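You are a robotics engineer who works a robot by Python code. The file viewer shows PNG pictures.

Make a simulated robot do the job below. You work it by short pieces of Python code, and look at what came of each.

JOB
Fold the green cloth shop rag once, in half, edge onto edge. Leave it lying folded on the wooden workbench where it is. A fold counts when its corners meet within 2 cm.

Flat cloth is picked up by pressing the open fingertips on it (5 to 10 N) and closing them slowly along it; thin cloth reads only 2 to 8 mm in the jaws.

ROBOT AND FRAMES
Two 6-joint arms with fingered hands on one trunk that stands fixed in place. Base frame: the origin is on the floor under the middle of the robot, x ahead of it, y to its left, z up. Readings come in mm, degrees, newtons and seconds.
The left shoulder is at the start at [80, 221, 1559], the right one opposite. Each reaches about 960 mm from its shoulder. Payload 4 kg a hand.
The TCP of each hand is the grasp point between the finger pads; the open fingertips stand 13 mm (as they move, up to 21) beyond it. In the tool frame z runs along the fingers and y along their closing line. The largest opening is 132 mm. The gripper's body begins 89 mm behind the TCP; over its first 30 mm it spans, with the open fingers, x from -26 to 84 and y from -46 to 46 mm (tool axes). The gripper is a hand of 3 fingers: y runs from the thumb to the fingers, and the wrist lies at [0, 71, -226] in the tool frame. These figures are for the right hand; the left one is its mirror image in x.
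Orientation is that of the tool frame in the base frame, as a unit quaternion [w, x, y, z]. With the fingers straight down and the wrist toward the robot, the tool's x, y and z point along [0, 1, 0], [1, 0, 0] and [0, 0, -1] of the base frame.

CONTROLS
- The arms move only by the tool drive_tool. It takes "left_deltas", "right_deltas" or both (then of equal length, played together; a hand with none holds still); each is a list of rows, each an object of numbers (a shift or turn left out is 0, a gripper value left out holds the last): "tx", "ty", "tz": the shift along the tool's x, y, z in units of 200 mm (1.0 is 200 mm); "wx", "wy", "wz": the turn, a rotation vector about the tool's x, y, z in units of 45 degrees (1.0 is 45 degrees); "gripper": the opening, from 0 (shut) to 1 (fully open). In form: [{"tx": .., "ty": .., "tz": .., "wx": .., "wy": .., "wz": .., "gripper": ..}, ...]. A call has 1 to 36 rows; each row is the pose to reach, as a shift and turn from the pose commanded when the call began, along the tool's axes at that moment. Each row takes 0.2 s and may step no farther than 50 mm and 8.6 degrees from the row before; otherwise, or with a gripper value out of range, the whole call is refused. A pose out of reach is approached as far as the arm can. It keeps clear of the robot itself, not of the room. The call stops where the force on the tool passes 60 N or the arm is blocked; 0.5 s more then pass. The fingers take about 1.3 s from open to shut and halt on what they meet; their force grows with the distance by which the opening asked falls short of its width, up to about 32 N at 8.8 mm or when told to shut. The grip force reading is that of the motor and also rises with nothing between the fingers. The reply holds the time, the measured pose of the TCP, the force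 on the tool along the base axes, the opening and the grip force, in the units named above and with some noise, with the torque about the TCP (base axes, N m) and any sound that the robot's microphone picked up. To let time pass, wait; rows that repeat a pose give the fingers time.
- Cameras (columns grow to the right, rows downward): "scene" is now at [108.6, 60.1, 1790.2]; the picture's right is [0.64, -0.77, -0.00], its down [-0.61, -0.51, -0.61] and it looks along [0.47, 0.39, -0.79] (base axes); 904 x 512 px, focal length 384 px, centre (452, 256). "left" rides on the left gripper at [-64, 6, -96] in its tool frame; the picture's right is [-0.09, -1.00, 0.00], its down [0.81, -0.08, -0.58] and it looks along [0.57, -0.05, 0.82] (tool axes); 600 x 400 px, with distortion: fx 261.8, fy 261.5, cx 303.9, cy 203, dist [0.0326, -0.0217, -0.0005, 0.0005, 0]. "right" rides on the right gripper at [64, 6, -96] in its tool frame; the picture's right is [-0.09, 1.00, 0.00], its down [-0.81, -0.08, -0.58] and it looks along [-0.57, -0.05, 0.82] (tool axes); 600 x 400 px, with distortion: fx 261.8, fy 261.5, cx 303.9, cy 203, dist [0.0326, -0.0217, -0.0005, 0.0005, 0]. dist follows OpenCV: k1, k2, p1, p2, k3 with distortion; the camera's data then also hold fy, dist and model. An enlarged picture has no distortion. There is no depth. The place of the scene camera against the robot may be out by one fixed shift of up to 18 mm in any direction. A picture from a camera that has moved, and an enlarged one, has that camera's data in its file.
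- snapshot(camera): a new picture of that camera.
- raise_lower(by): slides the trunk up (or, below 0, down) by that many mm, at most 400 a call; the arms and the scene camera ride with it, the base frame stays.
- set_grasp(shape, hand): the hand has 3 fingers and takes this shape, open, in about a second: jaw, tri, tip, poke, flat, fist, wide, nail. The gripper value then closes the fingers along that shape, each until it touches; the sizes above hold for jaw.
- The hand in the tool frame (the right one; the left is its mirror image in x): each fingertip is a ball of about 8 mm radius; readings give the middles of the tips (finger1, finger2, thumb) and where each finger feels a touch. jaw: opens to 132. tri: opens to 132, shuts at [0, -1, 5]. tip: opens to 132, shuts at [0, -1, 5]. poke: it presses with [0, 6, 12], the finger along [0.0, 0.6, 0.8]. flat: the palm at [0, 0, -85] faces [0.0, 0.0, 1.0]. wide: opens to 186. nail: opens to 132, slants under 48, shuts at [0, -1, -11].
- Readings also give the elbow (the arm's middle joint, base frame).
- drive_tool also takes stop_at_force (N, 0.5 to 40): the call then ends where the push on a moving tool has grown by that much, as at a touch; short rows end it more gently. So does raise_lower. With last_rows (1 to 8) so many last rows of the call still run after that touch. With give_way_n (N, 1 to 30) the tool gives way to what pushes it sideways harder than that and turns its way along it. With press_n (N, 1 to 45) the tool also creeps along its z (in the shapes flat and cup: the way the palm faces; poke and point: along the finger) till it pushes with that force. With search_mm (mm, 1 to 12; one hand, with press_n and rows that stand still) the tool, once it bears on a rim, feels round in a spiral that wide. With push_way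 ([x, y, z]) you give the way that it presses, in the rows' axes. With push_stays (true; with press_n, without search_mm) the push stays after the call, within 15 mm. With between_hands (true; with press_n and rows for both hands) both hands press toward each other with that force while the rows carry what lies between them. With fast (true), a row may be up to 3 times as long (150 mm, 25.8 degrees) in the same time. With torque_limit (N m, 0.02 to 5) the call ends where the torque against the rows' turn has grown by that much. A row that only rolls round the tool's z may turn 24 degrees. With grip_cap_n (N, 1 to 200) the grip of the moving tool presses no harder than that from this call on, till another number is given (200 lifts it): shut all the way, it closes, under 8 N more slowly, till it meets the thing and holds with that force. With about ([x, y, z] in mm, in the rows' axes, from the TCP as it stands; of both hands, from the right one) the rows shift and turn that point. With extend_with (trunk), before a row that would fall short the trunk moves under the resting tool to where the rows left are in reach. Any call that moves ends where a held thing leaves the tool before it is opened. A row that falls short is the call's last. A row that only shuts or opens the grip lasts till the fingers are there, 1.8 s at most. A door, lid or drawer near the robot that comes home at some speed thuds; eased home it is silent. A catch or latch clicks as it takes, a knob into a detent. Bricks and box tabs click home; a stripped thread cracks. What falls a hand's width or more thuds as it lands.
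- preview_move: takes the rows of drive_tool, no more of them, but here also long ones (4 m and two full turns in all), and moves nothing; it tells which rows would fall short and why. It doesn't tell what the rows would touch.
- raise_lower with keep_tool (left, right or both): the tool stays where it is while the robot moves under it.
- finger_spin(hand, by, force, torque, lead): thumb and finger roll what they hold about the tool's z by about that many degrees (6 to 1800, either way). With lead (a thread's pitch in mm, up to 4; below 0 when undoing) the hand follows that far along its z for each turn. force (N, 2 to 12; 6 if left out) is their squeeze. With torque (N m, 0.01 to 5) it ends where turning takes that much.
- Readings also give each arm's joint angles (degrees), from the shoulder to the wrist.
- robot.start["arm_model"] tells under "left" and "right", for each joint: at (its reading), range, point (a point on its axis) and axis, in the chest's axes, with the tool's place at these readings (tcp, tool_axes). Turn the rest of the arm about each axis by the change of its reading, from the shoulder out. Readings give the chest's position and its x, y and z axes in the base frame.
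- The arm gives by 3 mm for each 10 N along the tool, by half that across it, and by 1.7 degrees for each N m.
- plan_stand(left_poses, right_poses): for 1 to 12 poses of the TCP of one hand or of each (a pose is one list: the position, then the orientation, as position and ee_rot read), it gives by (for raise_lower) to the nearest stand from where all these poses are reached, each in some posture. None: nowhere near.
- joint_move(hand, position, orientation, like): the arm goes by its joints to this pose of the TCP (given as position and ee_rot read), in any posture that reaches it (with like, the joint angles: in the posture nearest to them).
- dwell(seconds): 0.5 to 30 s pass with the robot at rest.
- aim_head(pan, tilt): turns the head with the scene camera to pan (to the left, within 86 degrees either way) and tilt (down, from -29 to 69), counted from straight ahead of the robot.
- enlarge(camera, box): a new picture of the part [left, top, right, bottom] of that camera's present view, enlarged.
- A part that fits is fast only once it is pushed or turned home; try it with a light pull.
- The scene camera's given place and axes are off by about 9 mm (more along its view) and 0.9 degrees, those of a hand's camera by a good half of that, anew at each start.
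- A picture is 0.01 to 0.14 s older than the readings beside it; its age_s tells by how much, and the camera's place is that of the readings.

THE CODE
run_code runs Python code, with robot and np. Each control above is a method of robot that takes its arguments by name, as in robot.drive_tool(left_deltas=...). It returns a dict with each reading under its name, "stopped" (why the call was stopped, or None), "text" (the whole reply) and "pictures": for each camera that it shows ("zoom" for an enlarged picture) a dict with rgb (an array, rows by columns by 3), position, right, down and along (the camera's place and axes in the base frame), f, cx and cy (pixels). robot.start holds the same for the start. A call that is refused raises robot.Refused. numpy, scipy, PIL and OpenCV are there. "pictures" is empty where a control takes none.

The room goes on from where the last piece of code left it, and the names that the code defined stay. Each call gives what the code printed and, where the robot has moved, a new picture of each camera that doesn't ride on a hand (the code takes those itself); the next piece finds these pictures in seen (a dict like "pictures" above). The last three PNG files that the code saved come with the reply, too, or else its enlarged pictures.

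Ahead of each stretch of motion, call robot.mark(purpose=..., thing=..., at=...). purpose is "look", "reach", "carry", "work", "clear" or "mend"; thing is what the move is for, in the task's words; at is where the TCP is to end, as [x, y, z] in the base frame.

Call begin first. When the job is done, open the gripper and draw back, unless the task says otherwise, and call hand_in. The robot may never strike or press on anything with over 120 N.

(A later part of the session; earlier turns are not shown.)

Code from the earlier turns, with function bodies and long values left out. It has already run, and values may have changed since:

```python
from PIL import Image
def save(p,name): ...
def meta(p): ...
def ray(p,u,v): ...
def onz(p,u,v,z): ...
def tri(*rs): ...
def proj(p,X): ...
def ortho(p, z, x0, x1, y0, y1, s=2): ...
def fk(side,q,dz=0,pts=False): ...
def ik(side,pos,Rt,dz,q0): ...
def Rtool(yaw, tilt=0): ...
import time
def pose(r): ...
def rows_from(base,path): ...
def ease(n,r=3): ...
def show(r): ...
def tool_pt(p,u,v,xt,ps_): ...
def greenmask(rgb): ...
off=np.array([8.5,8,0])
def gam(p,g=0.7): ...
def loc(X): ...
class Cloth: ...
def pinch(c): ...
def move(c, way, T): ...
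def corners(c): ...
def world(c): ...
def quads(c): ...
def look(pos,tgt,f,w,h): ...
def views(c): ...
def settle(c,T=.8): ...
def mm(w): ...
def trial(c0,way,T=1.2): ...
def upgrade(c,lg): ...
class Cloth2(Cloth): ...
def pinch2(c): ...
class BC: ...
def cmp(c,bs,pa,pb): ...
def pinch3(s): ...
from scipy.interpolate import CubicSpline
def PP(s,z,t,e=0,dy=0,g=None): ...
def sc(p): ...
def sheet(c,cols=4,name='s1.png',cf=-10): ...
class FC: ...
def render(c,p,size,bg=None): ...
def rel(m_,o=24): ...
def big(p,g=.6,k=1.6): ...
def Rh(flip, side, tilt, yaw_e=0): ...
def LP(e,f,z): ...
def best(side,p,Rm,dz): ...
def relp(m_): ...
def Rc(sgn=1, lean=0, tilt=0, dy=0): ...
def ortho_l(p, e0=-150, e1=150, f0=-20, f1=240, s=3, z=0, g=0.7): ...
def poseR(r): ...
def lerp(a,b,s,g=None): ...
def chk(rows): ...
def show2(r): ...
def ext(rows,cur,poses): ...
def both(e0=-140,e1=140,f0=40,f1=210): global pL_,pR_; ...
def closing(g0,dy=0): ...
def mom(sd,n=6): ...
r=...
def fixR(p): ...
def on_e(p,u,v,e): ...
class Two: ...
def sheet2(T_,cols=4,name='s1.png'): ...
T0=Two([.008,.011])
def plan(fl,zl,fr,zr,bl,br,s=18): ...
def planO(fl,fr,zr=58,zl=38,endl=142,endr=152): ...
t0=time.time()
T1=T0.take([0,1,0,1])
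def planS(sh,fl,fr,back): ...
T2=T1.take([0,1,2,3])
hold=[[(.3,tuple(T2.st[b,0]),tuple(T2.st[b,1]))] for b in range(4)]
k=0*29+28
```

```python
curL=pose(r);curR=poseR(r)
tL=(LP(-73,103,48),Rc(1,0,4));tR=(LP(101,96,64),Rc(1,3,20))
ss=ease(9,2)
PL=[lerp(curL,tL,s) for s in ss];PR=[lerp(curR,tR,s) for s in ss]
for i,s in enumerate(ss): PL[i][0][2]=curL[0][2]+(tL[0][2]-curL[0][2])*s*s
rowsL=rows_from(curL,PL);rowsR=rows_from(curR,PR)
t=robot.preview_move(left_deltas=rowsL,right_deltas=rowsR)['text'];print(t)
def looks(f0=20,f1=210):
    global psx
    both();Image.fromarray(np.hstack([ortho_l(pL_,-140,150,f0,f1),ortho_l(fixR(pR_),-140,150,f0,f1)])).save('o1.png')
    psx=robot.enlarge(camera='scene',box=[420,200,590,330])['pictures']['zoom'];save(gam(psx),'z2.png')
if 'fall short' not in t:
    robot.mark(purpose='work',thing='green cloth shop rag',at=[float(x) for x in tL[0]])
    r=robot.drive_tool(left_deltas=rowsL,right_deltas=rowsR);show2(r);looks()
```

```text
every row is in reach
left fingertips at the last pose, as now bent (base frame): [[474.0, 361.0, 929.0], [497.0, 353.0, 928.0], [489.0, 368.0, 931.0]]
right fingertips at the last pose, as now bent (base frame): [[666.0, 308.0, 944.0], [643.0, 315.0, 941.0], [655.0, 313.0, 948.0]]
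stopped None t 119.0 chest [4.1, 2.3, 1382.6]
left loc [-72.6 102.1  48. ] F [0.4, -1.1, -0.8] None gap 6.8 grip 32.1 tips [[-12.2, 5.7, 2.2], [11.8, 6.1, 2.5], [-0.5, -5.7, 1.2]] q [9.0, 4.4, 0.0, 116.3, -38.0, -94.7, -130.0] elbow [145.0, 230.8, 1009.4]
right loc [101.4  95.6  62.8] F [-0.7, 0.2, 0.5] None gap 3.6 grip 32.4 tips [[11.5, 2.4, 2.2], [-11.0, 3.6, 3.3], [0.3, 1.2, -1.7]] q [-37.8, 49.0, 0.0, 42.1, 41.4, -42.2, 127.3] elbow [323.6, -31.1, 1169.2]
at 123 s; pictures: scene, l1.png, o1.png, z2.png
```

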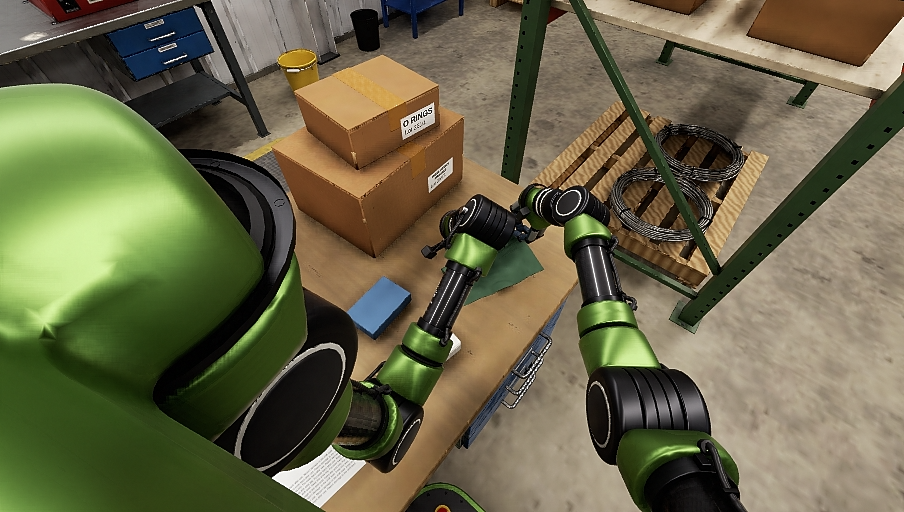

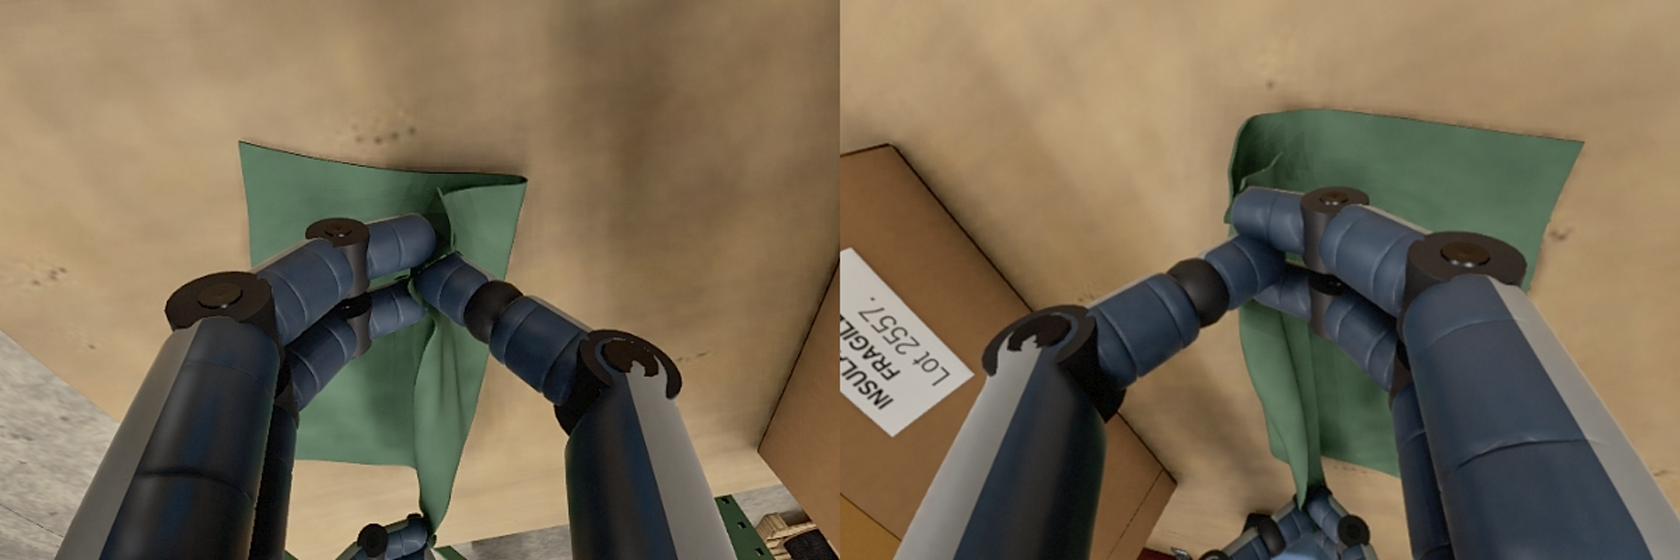

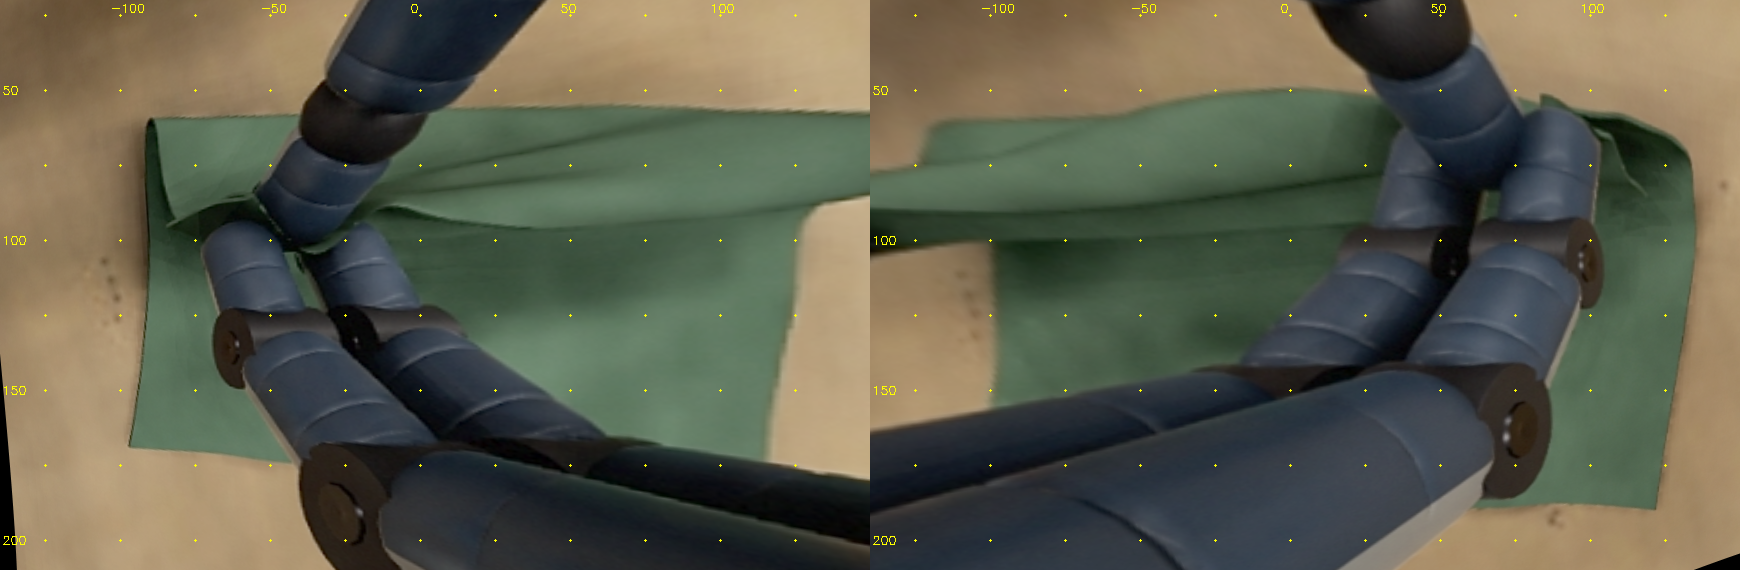

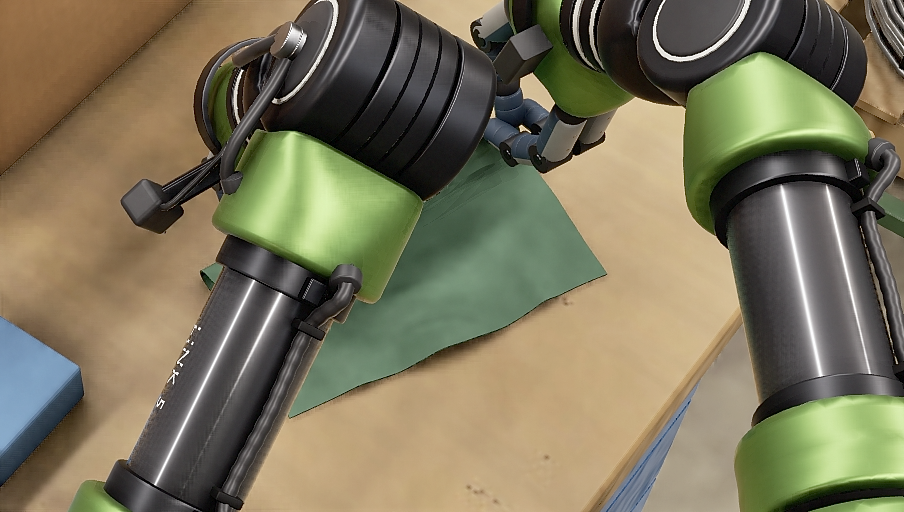

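```python
curL=pose(r);curR=poseR(r);lL=loc(curL[0]);lR=loc(curR[0])
WL=np.array([(*lL,4),(-82,118,92,12),(-94,155,140,20),(-103,205,180,27),(-106,258,198,30)])
WR=np.array([(*lR,20),(93,116,100,20),(82,155,146,22),(73,205,186,24),(70,258,204,25)])
cl=CubicSpline(np.linspace(0,1,5),WL);cr=CubicSpline(np.linspace(0,1,5),WR)
ss=ease(18,3)
PL=[(LP(*cl(s)[:3]),Rc(1,0,cl(s)[3]),None) for s in ss];PR=[(LP(*cr(s)[:3]),Rc(1,3*(1-s),cr(s)[3]),None) for s in ss]
rowsL=rows_from(curL,PL);rowsR=rows_from(curR,PR);print(chk(rowsL),chk(rowsR),max(np.linalg.norm(a[0]-b[0]) for a,b in zip(PL,PR)))
laterL=[(LP(-106,170,100),Rc(1,0,20),None),(LP(-106,74,14),Rc(1,0,10),None),(LP(-106,136,8),Rc(1,0,0),None)]
laterR=[(LP(70,170,104),Rc(1,0,22),None),(LP(70,74,16),Rc(1,0,20),None),(LP(68,136,8),Rc(1,0,-.5),None)]
print(robot.preview_move(left_deltas=rowsL+rows_from(curL,laterL),right_deltas=rowsR+rows_from(curR,laterR))['text'])
print(best('left',PL[-1][0],PL[-1][1],-177),best('right',laterR[2][0],laterR[2][1],-177))
print('white box',[loc(onz(sc(seen['scene']),*q,883)) for q in[(461,343)]],[loc(np.array(x)-off) for x in((381.5,322.8,907),(369.5,259.5,907))])
```

```text
(np.float64(17.5), np.float64(2.2)) (np.float64(17.5), np.float64(0.7)) 176.19056629938885
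right hand would fall short: row 20 (row 20: the arm is stretched; short by 5.0 mm and 0.0 degrees; another posture of the arm reaches the last pose; with extend_with the robot looks for a place from which the rows are in reach)
left fingertips at the last pose, as now bent (base frame): [[431.0, 340.0, 889.0], [454.0, 332.0, 888.0], [446.0, 347.0, 890.0]]
right fingertips at the last pose, as now bent (base frame): [[621.0, 280.0, 889.0], [598.0, 286.0, 888.0], [611.0, 286.0, 893.0]]
(array([ -30.6,    3.2,    0. ,  135.5,  -84.9, -112.6, -135.5]), np.float64(2.3931357588491277e-12)) (array([-41.1,  62.7,   0. ,  12.1,  28.1, -42.6, 134.4]), np.float64(1.4382102285755614))
white box [array([-149.5,  239. ,    0. ])] [array([-165.9,  185.1,   24. ]), array([-156.9,  248.9,   24. ])]
at 127 s; pictures: scene
```

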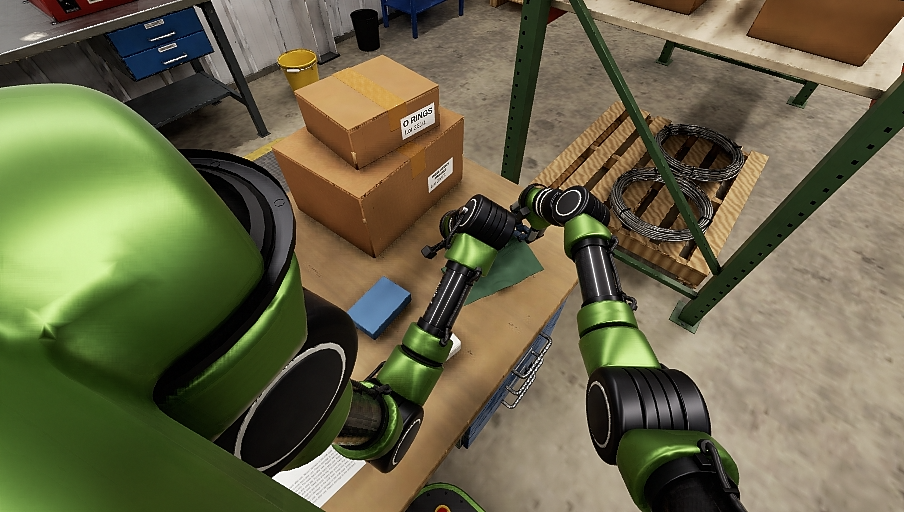

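```python
WL[-1,1]=264;WR[-1,1]=264;WL[-2,1]=208;WR[-2,1]=208;WL[-1,3]=32
cl=CubicSpline(np.linspace(0,1,5),WL);cr=CubicSpline(np.linspace(0,1,5),WR)
PL=[(LP(*cl(s)[:3]),Rc(1,0,cl(s)[3]),None) for s in ss];PR=[(LP(*cr(s)[:3]),Rc(1,3*(1-s),cr(s)[3]),None) for s in ss]
rowsL=rows_from(curL,PL);rowsR=rows_from(curR,PR)
t=robot.preview_move(left_deltas=rowsL,right_deltas=rowsR)['text'];print(t)
if 'fall short' not in t:
    robot.mark(purpose='mend',thing='green cloth shop rag',at=[float(x) for x in PL[-1][0]])
    r=robot.drive_tool(left_deltas=rowsL,right_deltas=rowsR);show2(r);both()
    psx=robot.enlarge(camera='scene',box=[440,200,630,340])['pictures']['zoom'];save(gam(psx),'z2.png')
```

```text
every row is in reach
left fingertips at the last pose, as now bent (base frame): [[390.0, 220.0, 1076.0], [413.0, 213.0, 1075.0], [405.0, 225.0, 1083.0]]
right fingertips at the last pose, as now bent (base frame): [[582.0, 160.0, 1085.0], [559.0, 166.0, 1083.0], [571.0, 164.0, 1089.0]]
stopped None t 135.3 chest [2.8, 0.5, 1380.9]
left loc [-107.3  264.4  198.3] F [0.8, 0.4, -0.3] None gap 6.9 grip 32.3 tips [[-12.2, 5.7, 2.2], [11.8, 6.1, 2.5], [-0.3, -4.4, 1.3]] q [-33.0, 2.5, 0.0, 135.1, -87.5, -112.5, -134.7] elbow [123.4, 190.1, 1008.1]
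right loc [ 70.5 265.  203.3] F [0.3, 0.0, 0.3] None gap 3.5 grip 31.4 tips [[11.5, 2.4, 2.2], [-11.0, 3.6, 3.3], [0.3, 1.2, -1.7]] q [-28.1, 28.1, 0.0, 102.3, 39.4, -76.8, 147.6] elbow [265.2, -121.3, 1070.2]
at 138 s; pictures: scene, l1.png, z2.png
```

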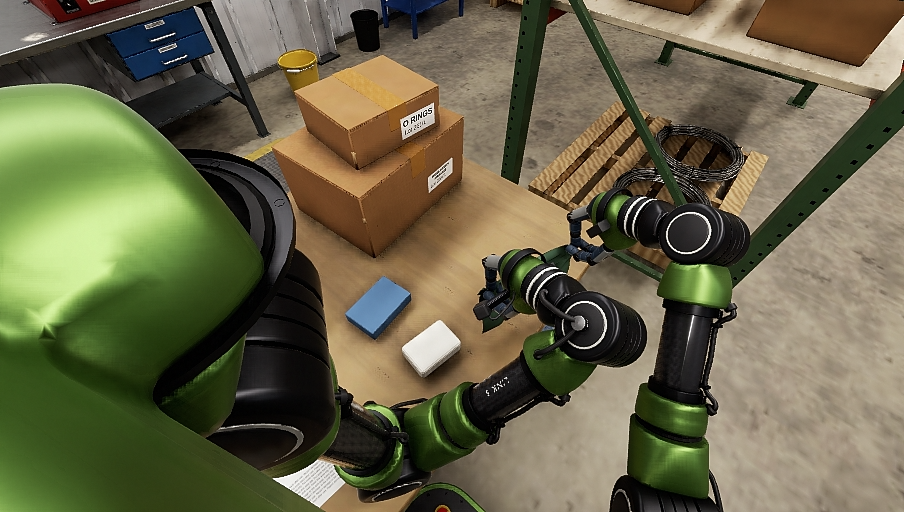

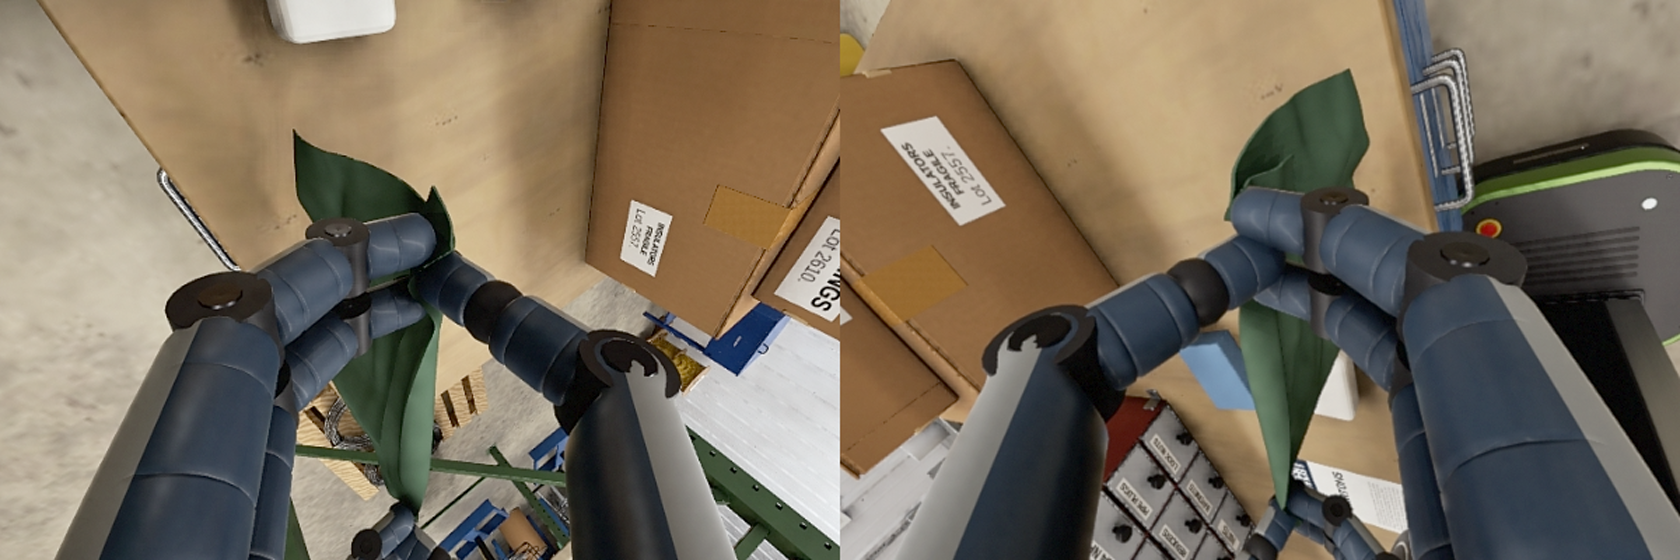

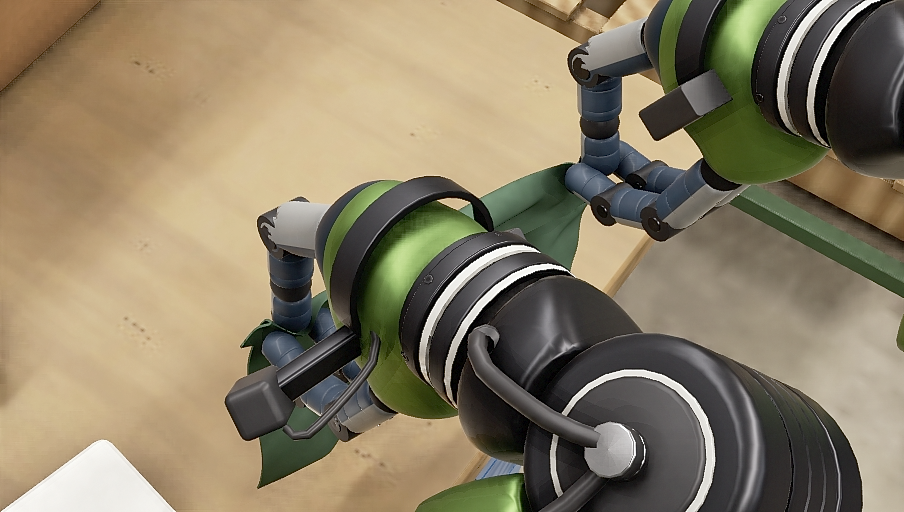

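```python
X,err=tri(ray(pL_,294/1.4,128/1.4),ray(sc(psx),258,488));print('C',loc(X),err)
for z in (15,25,35): print(z,'B',loc(onz(fixR(pR_),(1351-840)/1.4,68/1.4,883+z)),'bulge',loc(onz(fixR(pR_),(1369-840)/1.4,145/1.4,883+z)))
print('bench edge',[loc(onz(fixR(pR_),(u-840)/1.4,v/1.4,882)) for u,v in((1391,2),(1410,100),(1436,225))],[loc(onz(pL_,u/1.4,v/1.4,882)) for u,v in((40,2),(160,165),(235,268))])
```

```text
C [-115.   261.6   44.2] [np.float64(0.6633039319000553), np.float64(0.663303931900118)]
15 B [ 97.9 247.8  15. ] bulge [ 50.  263.4  15. ]
25 B [ 99.1 250.2  25. ] bulge [ 52.9 265.2  25. ]
35 B [100.4 252.6  35. ] bulge [ 55.9 267.   35. ]
bench edge [array([129.9, 266.6,  -1. ]), array([ 75.6, 285.2,  -1. ]), array([-14.5, 317.5,  -1. ])] [array([-164.8,  361.5,   -1. ]), array([-84.8, 333.9,  -1. ]), array([ -2. , 307.7,  -1. ])]
at 138 s; pictures: none, as the robot has not moved
```

```python
curL=pose(r);curR=poseR(r);lL=loc(curL[0]);lR=loc(curR[0])
W=np.array([(264.5,0),(265,-12),(260,-26),(247,-40),(220,-64),(180,-99),(135,-136),(100,-165),(76,-181)],float)
d=np.r_[0,np.cumsum(np.linalg.norm(np.diff(W,axis=0),axis=1))];csw=CubicSpline(d/d[-1],W)
PL=[];PR=[]
for u in ease(22,3):
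    f_,dz_=csw(u)
    PL.append((LP(lL[0]+1*u,f_,lL[2]+dz_+1*u),Rc(1,0,32-17*u),None));PR.append((LP(lR[0]-.5*u,f_+3*min(1,u*8)*(1-u)+.5,lR[2]+dz_-2*u),Rc(1,4*u,25),None))
rowsL=rows_from(curL,PL);rowsR=rows_from(curR,PR);print(chk(rowsL))
t=robot.preview_move(left_deltas=rowsL,right_deltas=rowsR)['text'];print(t)
if 'fall short' not in t:
    robot.mark(purpose='mend',thing='green cloth shop rag',at=[float(x) for x in PL[-1][0]])
    r=robot.drive_tool(left_deltas=rowsL,right_deltas=rowsR);show2(r);looks(40,280)
```

```text
(np.float64(14.2), np.float64(0.9))
every row is in reach
left fingertips at the last pose, as now bent (base frame): [[451.0, 398.0, 898.0], [473.0, 390.0, 897.0], [465.0, 404.0, 902.0]]
right fingertips at the last pose, as now bent (base frame): [[642.0, 338.0, 903.0], [620.0, 345.0, 899.0], [631.0, 342.0, 906.0]]
stopped None t 143.0 chest [2.8, 2.2, 1382.0]
left loc [-106.1   75.5   18.9] F [0.3, -0.5, -0.4] None gap 6.9 grip 32.0 tips [[-12.2, 5.7, 2.2], [11.8, 6.1, 2.5], [-0.3, -4.4, 1.3]] q [9.5, -3.2, 0.0, 116.1, -46.9, -82.4, -124.9] elbow [95.3, 222.7, 1006.9]
right loc [70.3 74.3 21.7] F [-0.6, 0.4, -1.0] None gap 3.5 grip 32.1 tips [[11.5, 2.4, 2.2], [-11.0, 3.6, 3.3], [0.3, 1.2, -1.7]] q [-40.8, 48.2, 0.0, 34.6, 52.4, -31.4, 115.9] elbow [310.0, -24.6, 1162.3]
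at 147 s; pictures: scene, l1.png, o1.png, z2.png
```

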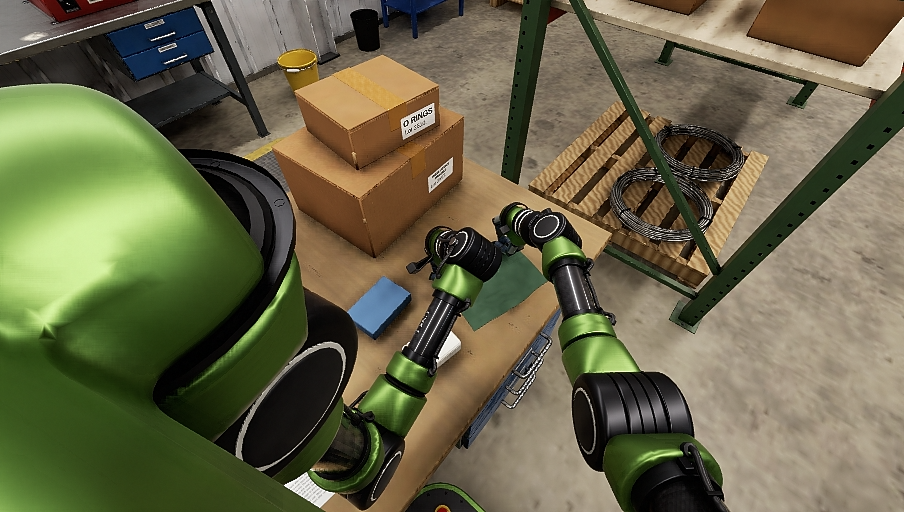

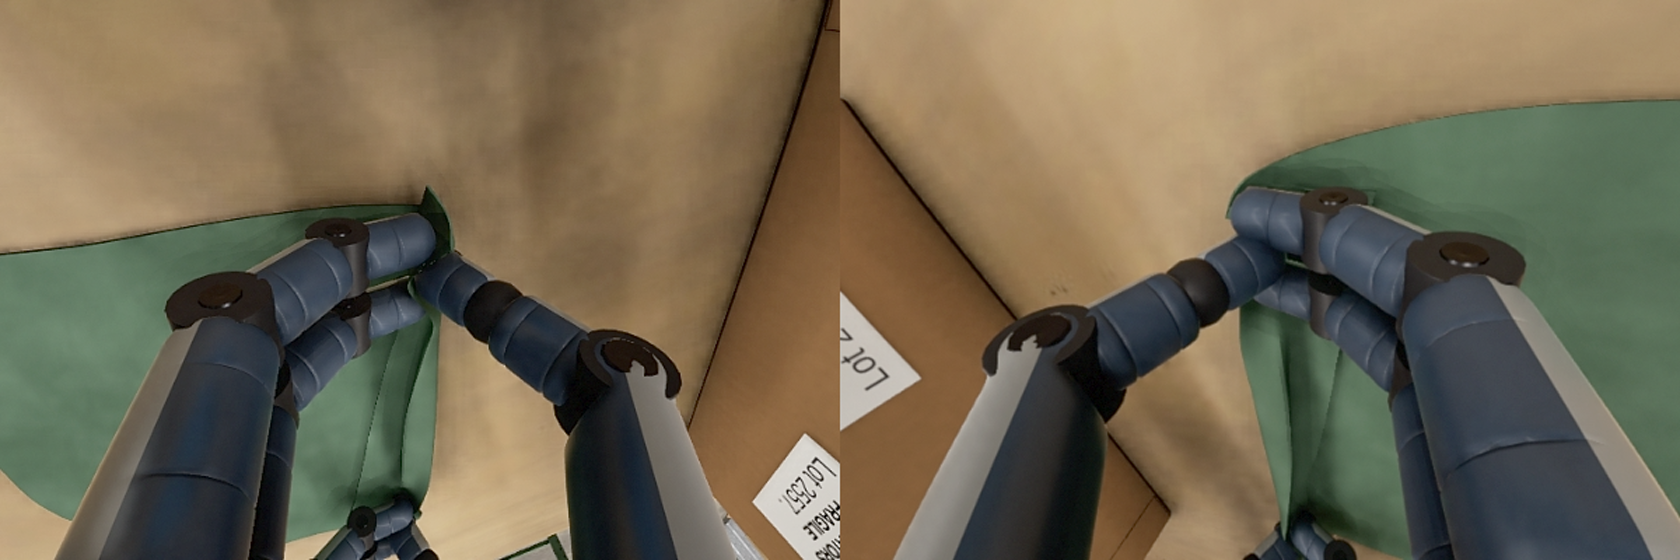

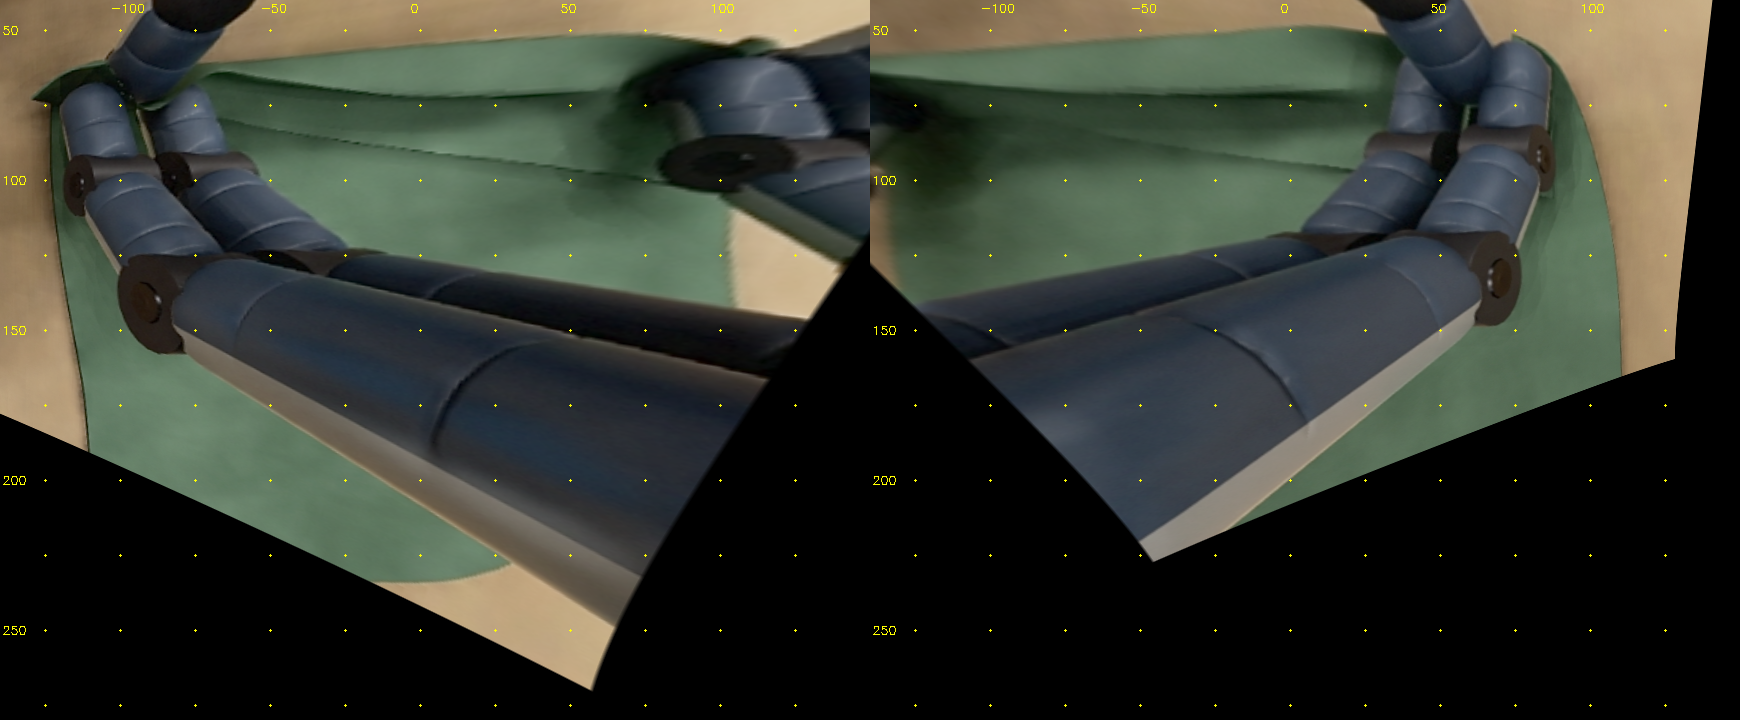

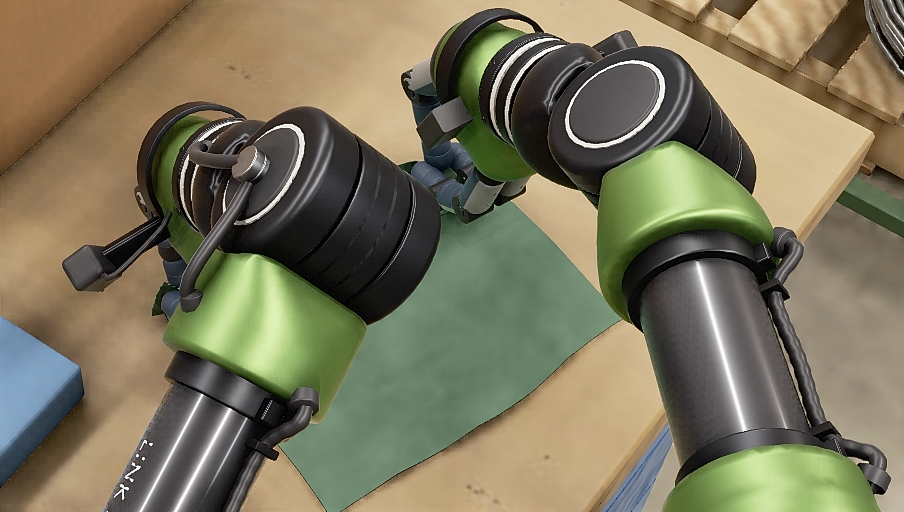

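```python
psy=robot.enlarge(camera='scene',box=[440,240,580,345])['pictures']['zoom'];save(gam(psy),'z2.png')
Image.fromarray(ortho_l(sc(psy),-170,150,40,290)).save('o1.png')
sx=sc(psx)
for q in[(620,320),(570,355),(520,402),(470,435),(400,475),(335,511),(283,450),(517,205),(560,250)]:print(q,loc(onz(sx,*q,883)))
```

```text
(620, 320) [100.6 214.    0. ]
(570, 355) [ 60.6 217.7   0. ]
(520, 402) [ 17.  227.5   0. ]
(470, 435) [-19.4 229.8   0. ]
(400, 475) [-66.5 229.9   0. ]
(335, 511) [-108.3  229.4    0. ]
(283, 450) [-112.2  184.     0. ]
(517, 205) [102. 115.   0.]
(560, 250) [102.8 156.    0. ]
at 151 s; pictures: z2.png, o1.png
```

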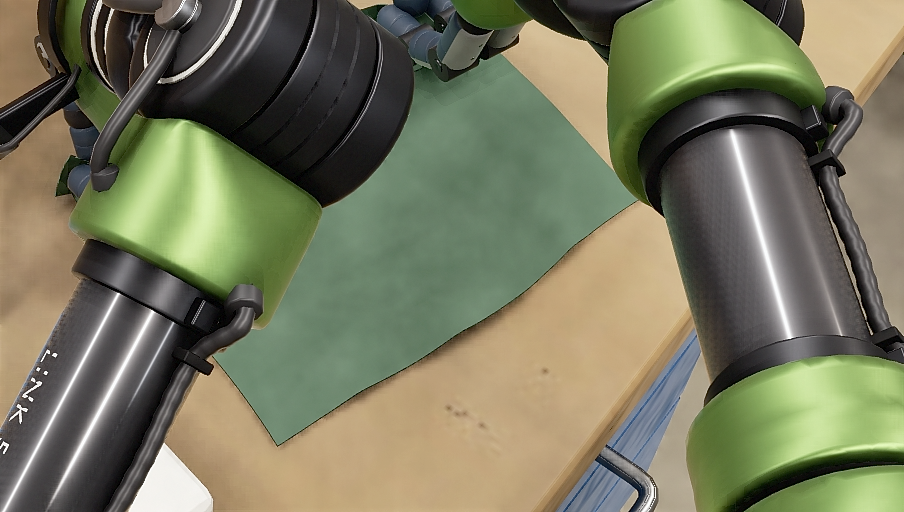

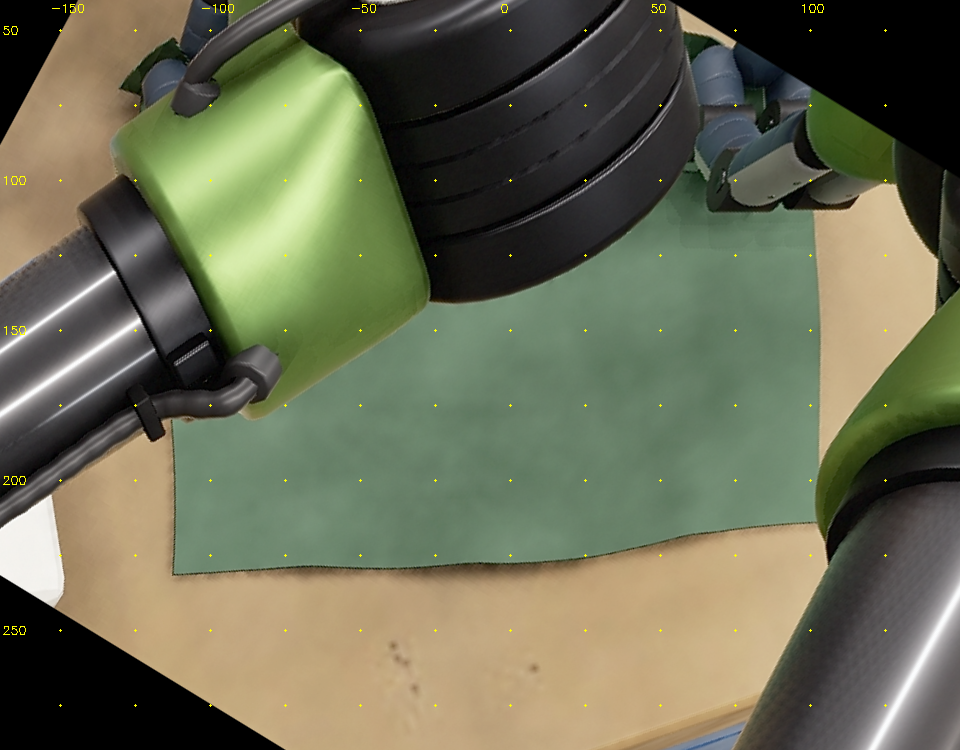

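```python
import inspect
print(r['text'])
looks(20,280)
```

```text
time_s: 143.0
left_position: [464.8, 399.3, 901.9]
left_ee_rot: [-0.128, 0.978, -0.161, 0.02]
left_wrist_force: [0.3, -0.5, -0.4]
left_moment: [0.01, 0.0, -0.02]
left_finger_gap: 6.9
left_grip_force: 32.0
left_shape: jaw
left_fingertips: [[-12.2, 5.7, 2.2], [11.8, 6.1, 2.5], [-0.3, -4.4, 1.3]]
left_joint angles: [9.5, -3.2, 0.0, 116.1, -46.9, -82.4, -124.9]
left_elbow: [95.3, 222.7, 1006.9]
right_position: [632.3, 343.7, 904.7]
right_ee_rot: [-0.206, 0.962, -0.166, 0.068]
right_wrist_force: [-0.6, 0.4, -1.0]
right_moment: [0.03, 0.0, -0.03]
right_finger_gap: 3.5
right_grip_force: 32.1
right_shape: jaw
right_fingertips: [[11.5, 2.4, 2.2], [-11.0, 3.6, 3.3], [0.3, 1.2, -1.7]]
right_joint angles: [-40.8, 48.2, 0.0, 34.6, 52.4, -31.4, 115.9]
right_elbow: [310.0, -24.6, 1162.3]
left joints allow a turn about the tool's z of: [40.0, -50.0]
right joints allow a turn about the tool's z of: [10.0, -20.0]
trunk travel left (down, up): [-636.0, 204.0]
chest position: [2.8, 2.2, 1382.0]
chest axes: [[1.0, 0.0, -0.0024], [0.0, 1.0, -0.0014], [0.0024, 0.0014, 1.0]]
head pan, tilt: [39.8, 52.1]
at 158 s; pictures: l1.png, o1.png, z2.png
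```

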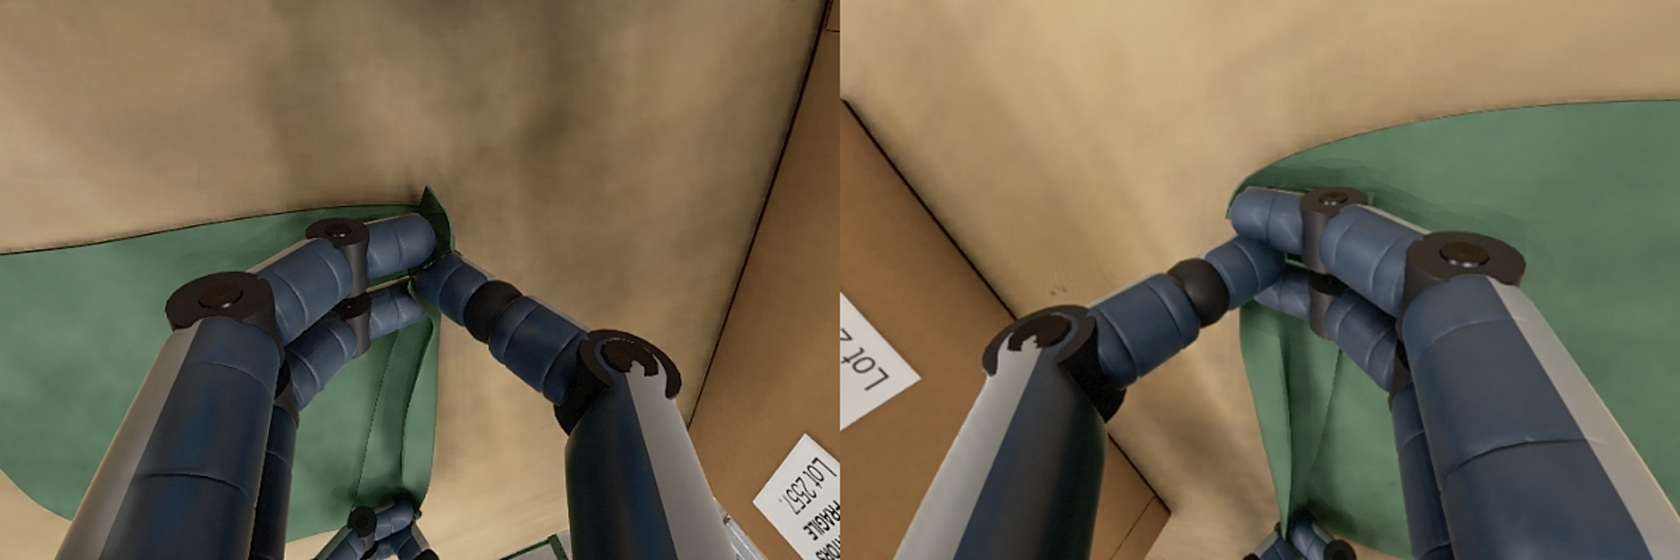

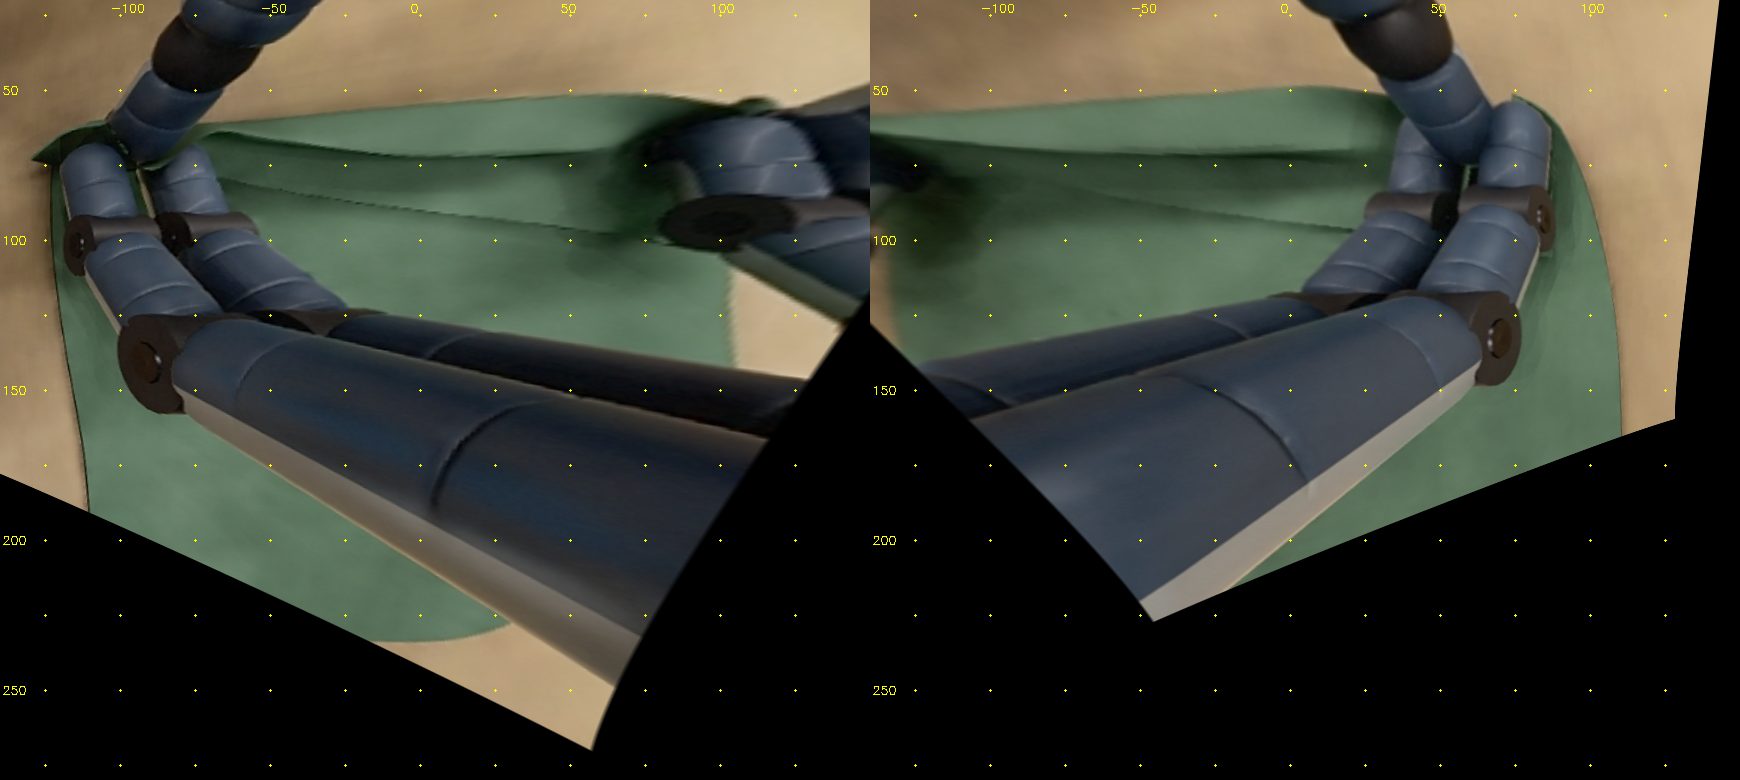

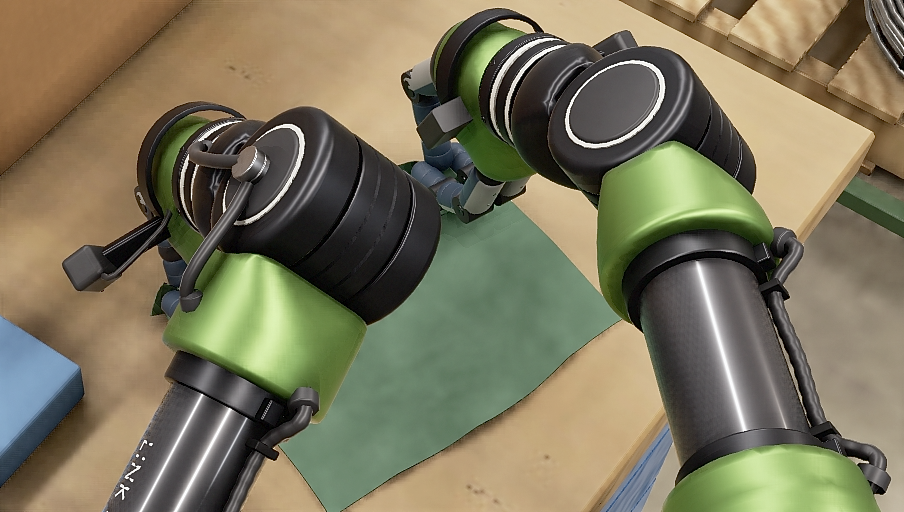

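```python
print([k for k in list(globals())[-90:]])
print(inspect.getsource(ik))
for side,e_,pts in (('right',70,[(35,210,25),(35,210,32),(35,210,38),(50,210,25),(50,210,32),(120,140,20),(235,18,10),(235,18,0),(155,9,0)]),('left',-106,[(35,210,22),(35,210,30),(50,210,25),(50,210,30),(120,140,20),(120,140,10),(240,18,10),(240,18,20),(240,18,0),(155,9,0)])):
    for f_,z_,t_ in pts:
        q,e=best(side,LP(e_,f_,z_),Rc(1,4 if (side=='right' and f_<100) else 0,t_),-177)
        print(side,f_,z_,t_,np.round(q,0),round(e,1))
print([j['range'] for j in robot.start['arm_model']['left']['joints']] if 'joints' in robot.start['arm_model']['left'] else robot.start['arm_model']['left'].keys())
```

```text
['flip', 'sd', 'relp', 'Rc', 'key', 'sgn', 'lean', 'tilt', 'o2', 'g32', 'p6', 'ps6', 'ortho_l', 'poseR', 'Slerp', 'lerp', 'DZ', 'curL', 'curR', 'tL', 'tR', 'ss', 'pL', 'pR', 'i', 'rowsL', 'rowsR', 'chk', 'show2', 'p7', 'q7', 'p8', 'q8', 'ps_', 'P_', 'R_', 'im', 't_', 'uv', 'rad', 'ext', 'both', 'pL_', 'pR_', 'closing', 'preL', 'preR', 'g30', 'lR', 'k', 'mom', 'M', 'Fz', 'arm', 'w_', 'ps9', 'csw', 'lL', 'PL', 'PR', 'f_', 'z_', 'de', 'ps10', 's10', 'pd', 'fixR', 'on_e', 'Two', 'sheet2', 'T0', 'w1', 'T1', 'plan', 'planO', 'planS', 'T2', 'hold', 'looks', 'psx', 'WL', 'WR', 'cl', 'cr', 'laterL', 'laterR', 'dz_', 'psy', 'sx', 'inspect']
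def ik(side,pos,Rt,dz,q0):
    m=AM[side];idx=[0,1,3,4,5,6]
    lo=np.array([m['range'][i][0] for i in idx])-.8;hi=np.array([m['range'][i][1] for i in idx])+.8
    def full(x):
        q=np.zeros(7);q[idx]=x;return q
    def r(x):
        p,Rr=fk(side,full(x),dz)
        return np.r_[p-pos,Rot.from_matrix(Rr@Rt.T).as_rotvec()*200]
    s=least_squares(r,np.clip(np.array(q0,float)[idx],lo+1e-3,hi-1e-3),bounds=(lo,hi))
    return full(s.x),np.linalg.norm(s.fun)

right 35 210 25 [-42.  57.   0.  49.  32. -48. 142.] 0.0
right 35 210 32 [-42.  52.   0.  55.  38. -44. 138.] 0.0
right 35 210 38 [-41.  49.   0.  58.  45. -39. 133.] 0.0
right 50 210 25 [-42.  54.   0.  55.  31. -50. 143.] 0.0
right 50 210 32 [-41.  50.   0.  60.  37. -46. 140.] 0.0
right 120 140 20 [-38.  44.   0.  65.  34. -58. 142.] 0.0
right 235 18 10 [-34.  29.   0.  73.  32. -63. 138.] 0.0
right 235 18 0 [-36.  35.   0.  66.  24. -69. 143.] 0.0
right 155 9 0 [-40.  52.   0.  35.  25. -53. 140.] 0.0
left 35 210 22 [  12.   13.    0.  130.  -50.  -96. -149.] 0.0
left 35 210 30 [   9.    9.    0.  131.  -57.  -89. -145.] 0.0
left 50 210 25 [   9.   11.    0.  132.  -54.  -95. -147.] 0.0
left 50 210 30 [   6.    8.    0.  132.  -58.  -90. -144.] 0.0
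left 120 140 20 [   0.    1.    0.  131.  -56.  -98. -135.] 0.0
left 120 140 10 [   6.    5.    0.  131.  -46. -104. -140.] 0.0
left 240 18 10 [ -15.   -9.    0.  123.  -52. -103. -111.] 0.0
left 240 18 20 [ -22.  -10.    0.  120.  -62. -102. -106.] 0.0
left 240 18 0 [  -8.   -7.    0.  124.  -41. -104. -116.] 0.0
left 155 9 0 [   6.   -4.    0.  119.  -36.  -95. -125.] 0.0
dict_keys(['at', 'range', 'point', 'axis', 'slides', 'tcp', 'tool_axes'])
at 158 s; pictures: none, as the robot has not moved
```

```python
def spl(W,n,rr=2):
    W=np.array(W,float);d=np.r_[0,np.cumsum(np.linalg.norm(np.diff(W[:,:3],axis=0),axis=1))];d/=d[-1]
    return CubicSpline(d,W,bc_type='natural')(ease(n,rr))
def mk(P): return [(LP(a[0],a[1],a[2]),Rc(1,a[4],a[3]),None) for a in P]
curL,curR=pose(r),poseR(r)
l0,r0=loc(curL[0]),loc(curR[0])
WL=[[*l0,15,0],[-106,70,62,17,0],[-106,56,122,21,0],[-106,38,178,24,0],[-106,25,206,25,0]]
WR=[[*r0,25,4],[70,69,64,25,4],[70,56,123,26,3],[70,38,178,27,2],[70,25,206,28,2]]
rowsL=rows_from(curL,mk(spl(WL,12)));rowsR=rows_from(curR,mk(spl(WR,12)))
print(chk(rowsL),chk(rowsR))
pv=robot.preview_move(left_deltas=rowsL,right_deltas=rowsR);print(pv['text'])
```

```text
(np.float64(19.5), np.float64(1.3)) (np.float64(19.2), np.float64(0.5))
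every row is in reach
left fingertips at the last pose, as now bent (base frame): [[467.0, 445.0, 1084.0], [490.0, 438.0, 1083.0], [481.0, 451.0, 1090.0]]
right fingertips at the last pose, as now bent (base frame): [[658.0, 385.0, 1087.0], [635.0, 391.0, 1084.0], [646.0, 389.0, 1091.0]]
at 162 s; pictures: scene
```

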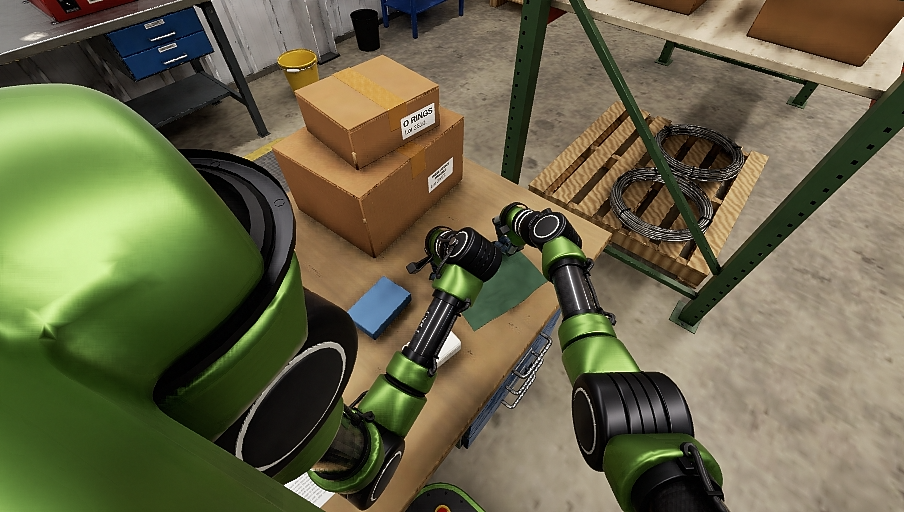

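```python
robot.mark(purpose='mend',thing='green cloth shop rag',at=[float(x) for x in LP(-106,25,206)])
r=robot.drive_tool(left_deltas=rowsL,right_deltas=rowsR);show2(r)
both();psx=robot.enlarge(camera='scene',box=[390,150,600,330])['pictures']['zoom'];save(gam(psx),'z2.png')
```

```text
stopped None t 165.3 chest [3.3, 2.4, 1382.0]
left loc [-107.9   26.9  206.5] F [0.9, -0.7, 0.3] None gap 6.9 grip 32.4 tips [[-12.2, 5.7, 2.2], [11.8, 6.1, 2.5], [-0.3, -4.4, 1.3]] q [11.7, 10.9, 0.0, 130.4, -51.6, -92.2, -147.4] elbow [186.6, 242.8, 1019.6]
right loc [ 68.5  26.2 205.6] F [-0.8, 0.5, 0.3] None gap 3.0 grip 31.5 tips [[11.5, 2.4, 2.2], [-11.0, 3.6, 3.3], [0.3, 1.2, -1.7]] q [-42.0, 56.5, 0.0, 48.0, 36.9, -45.1, 139.1] elbow [324.8, 4.1, 1205.5]
at 168 s; pictures: scene, l1.png, z2.png
```

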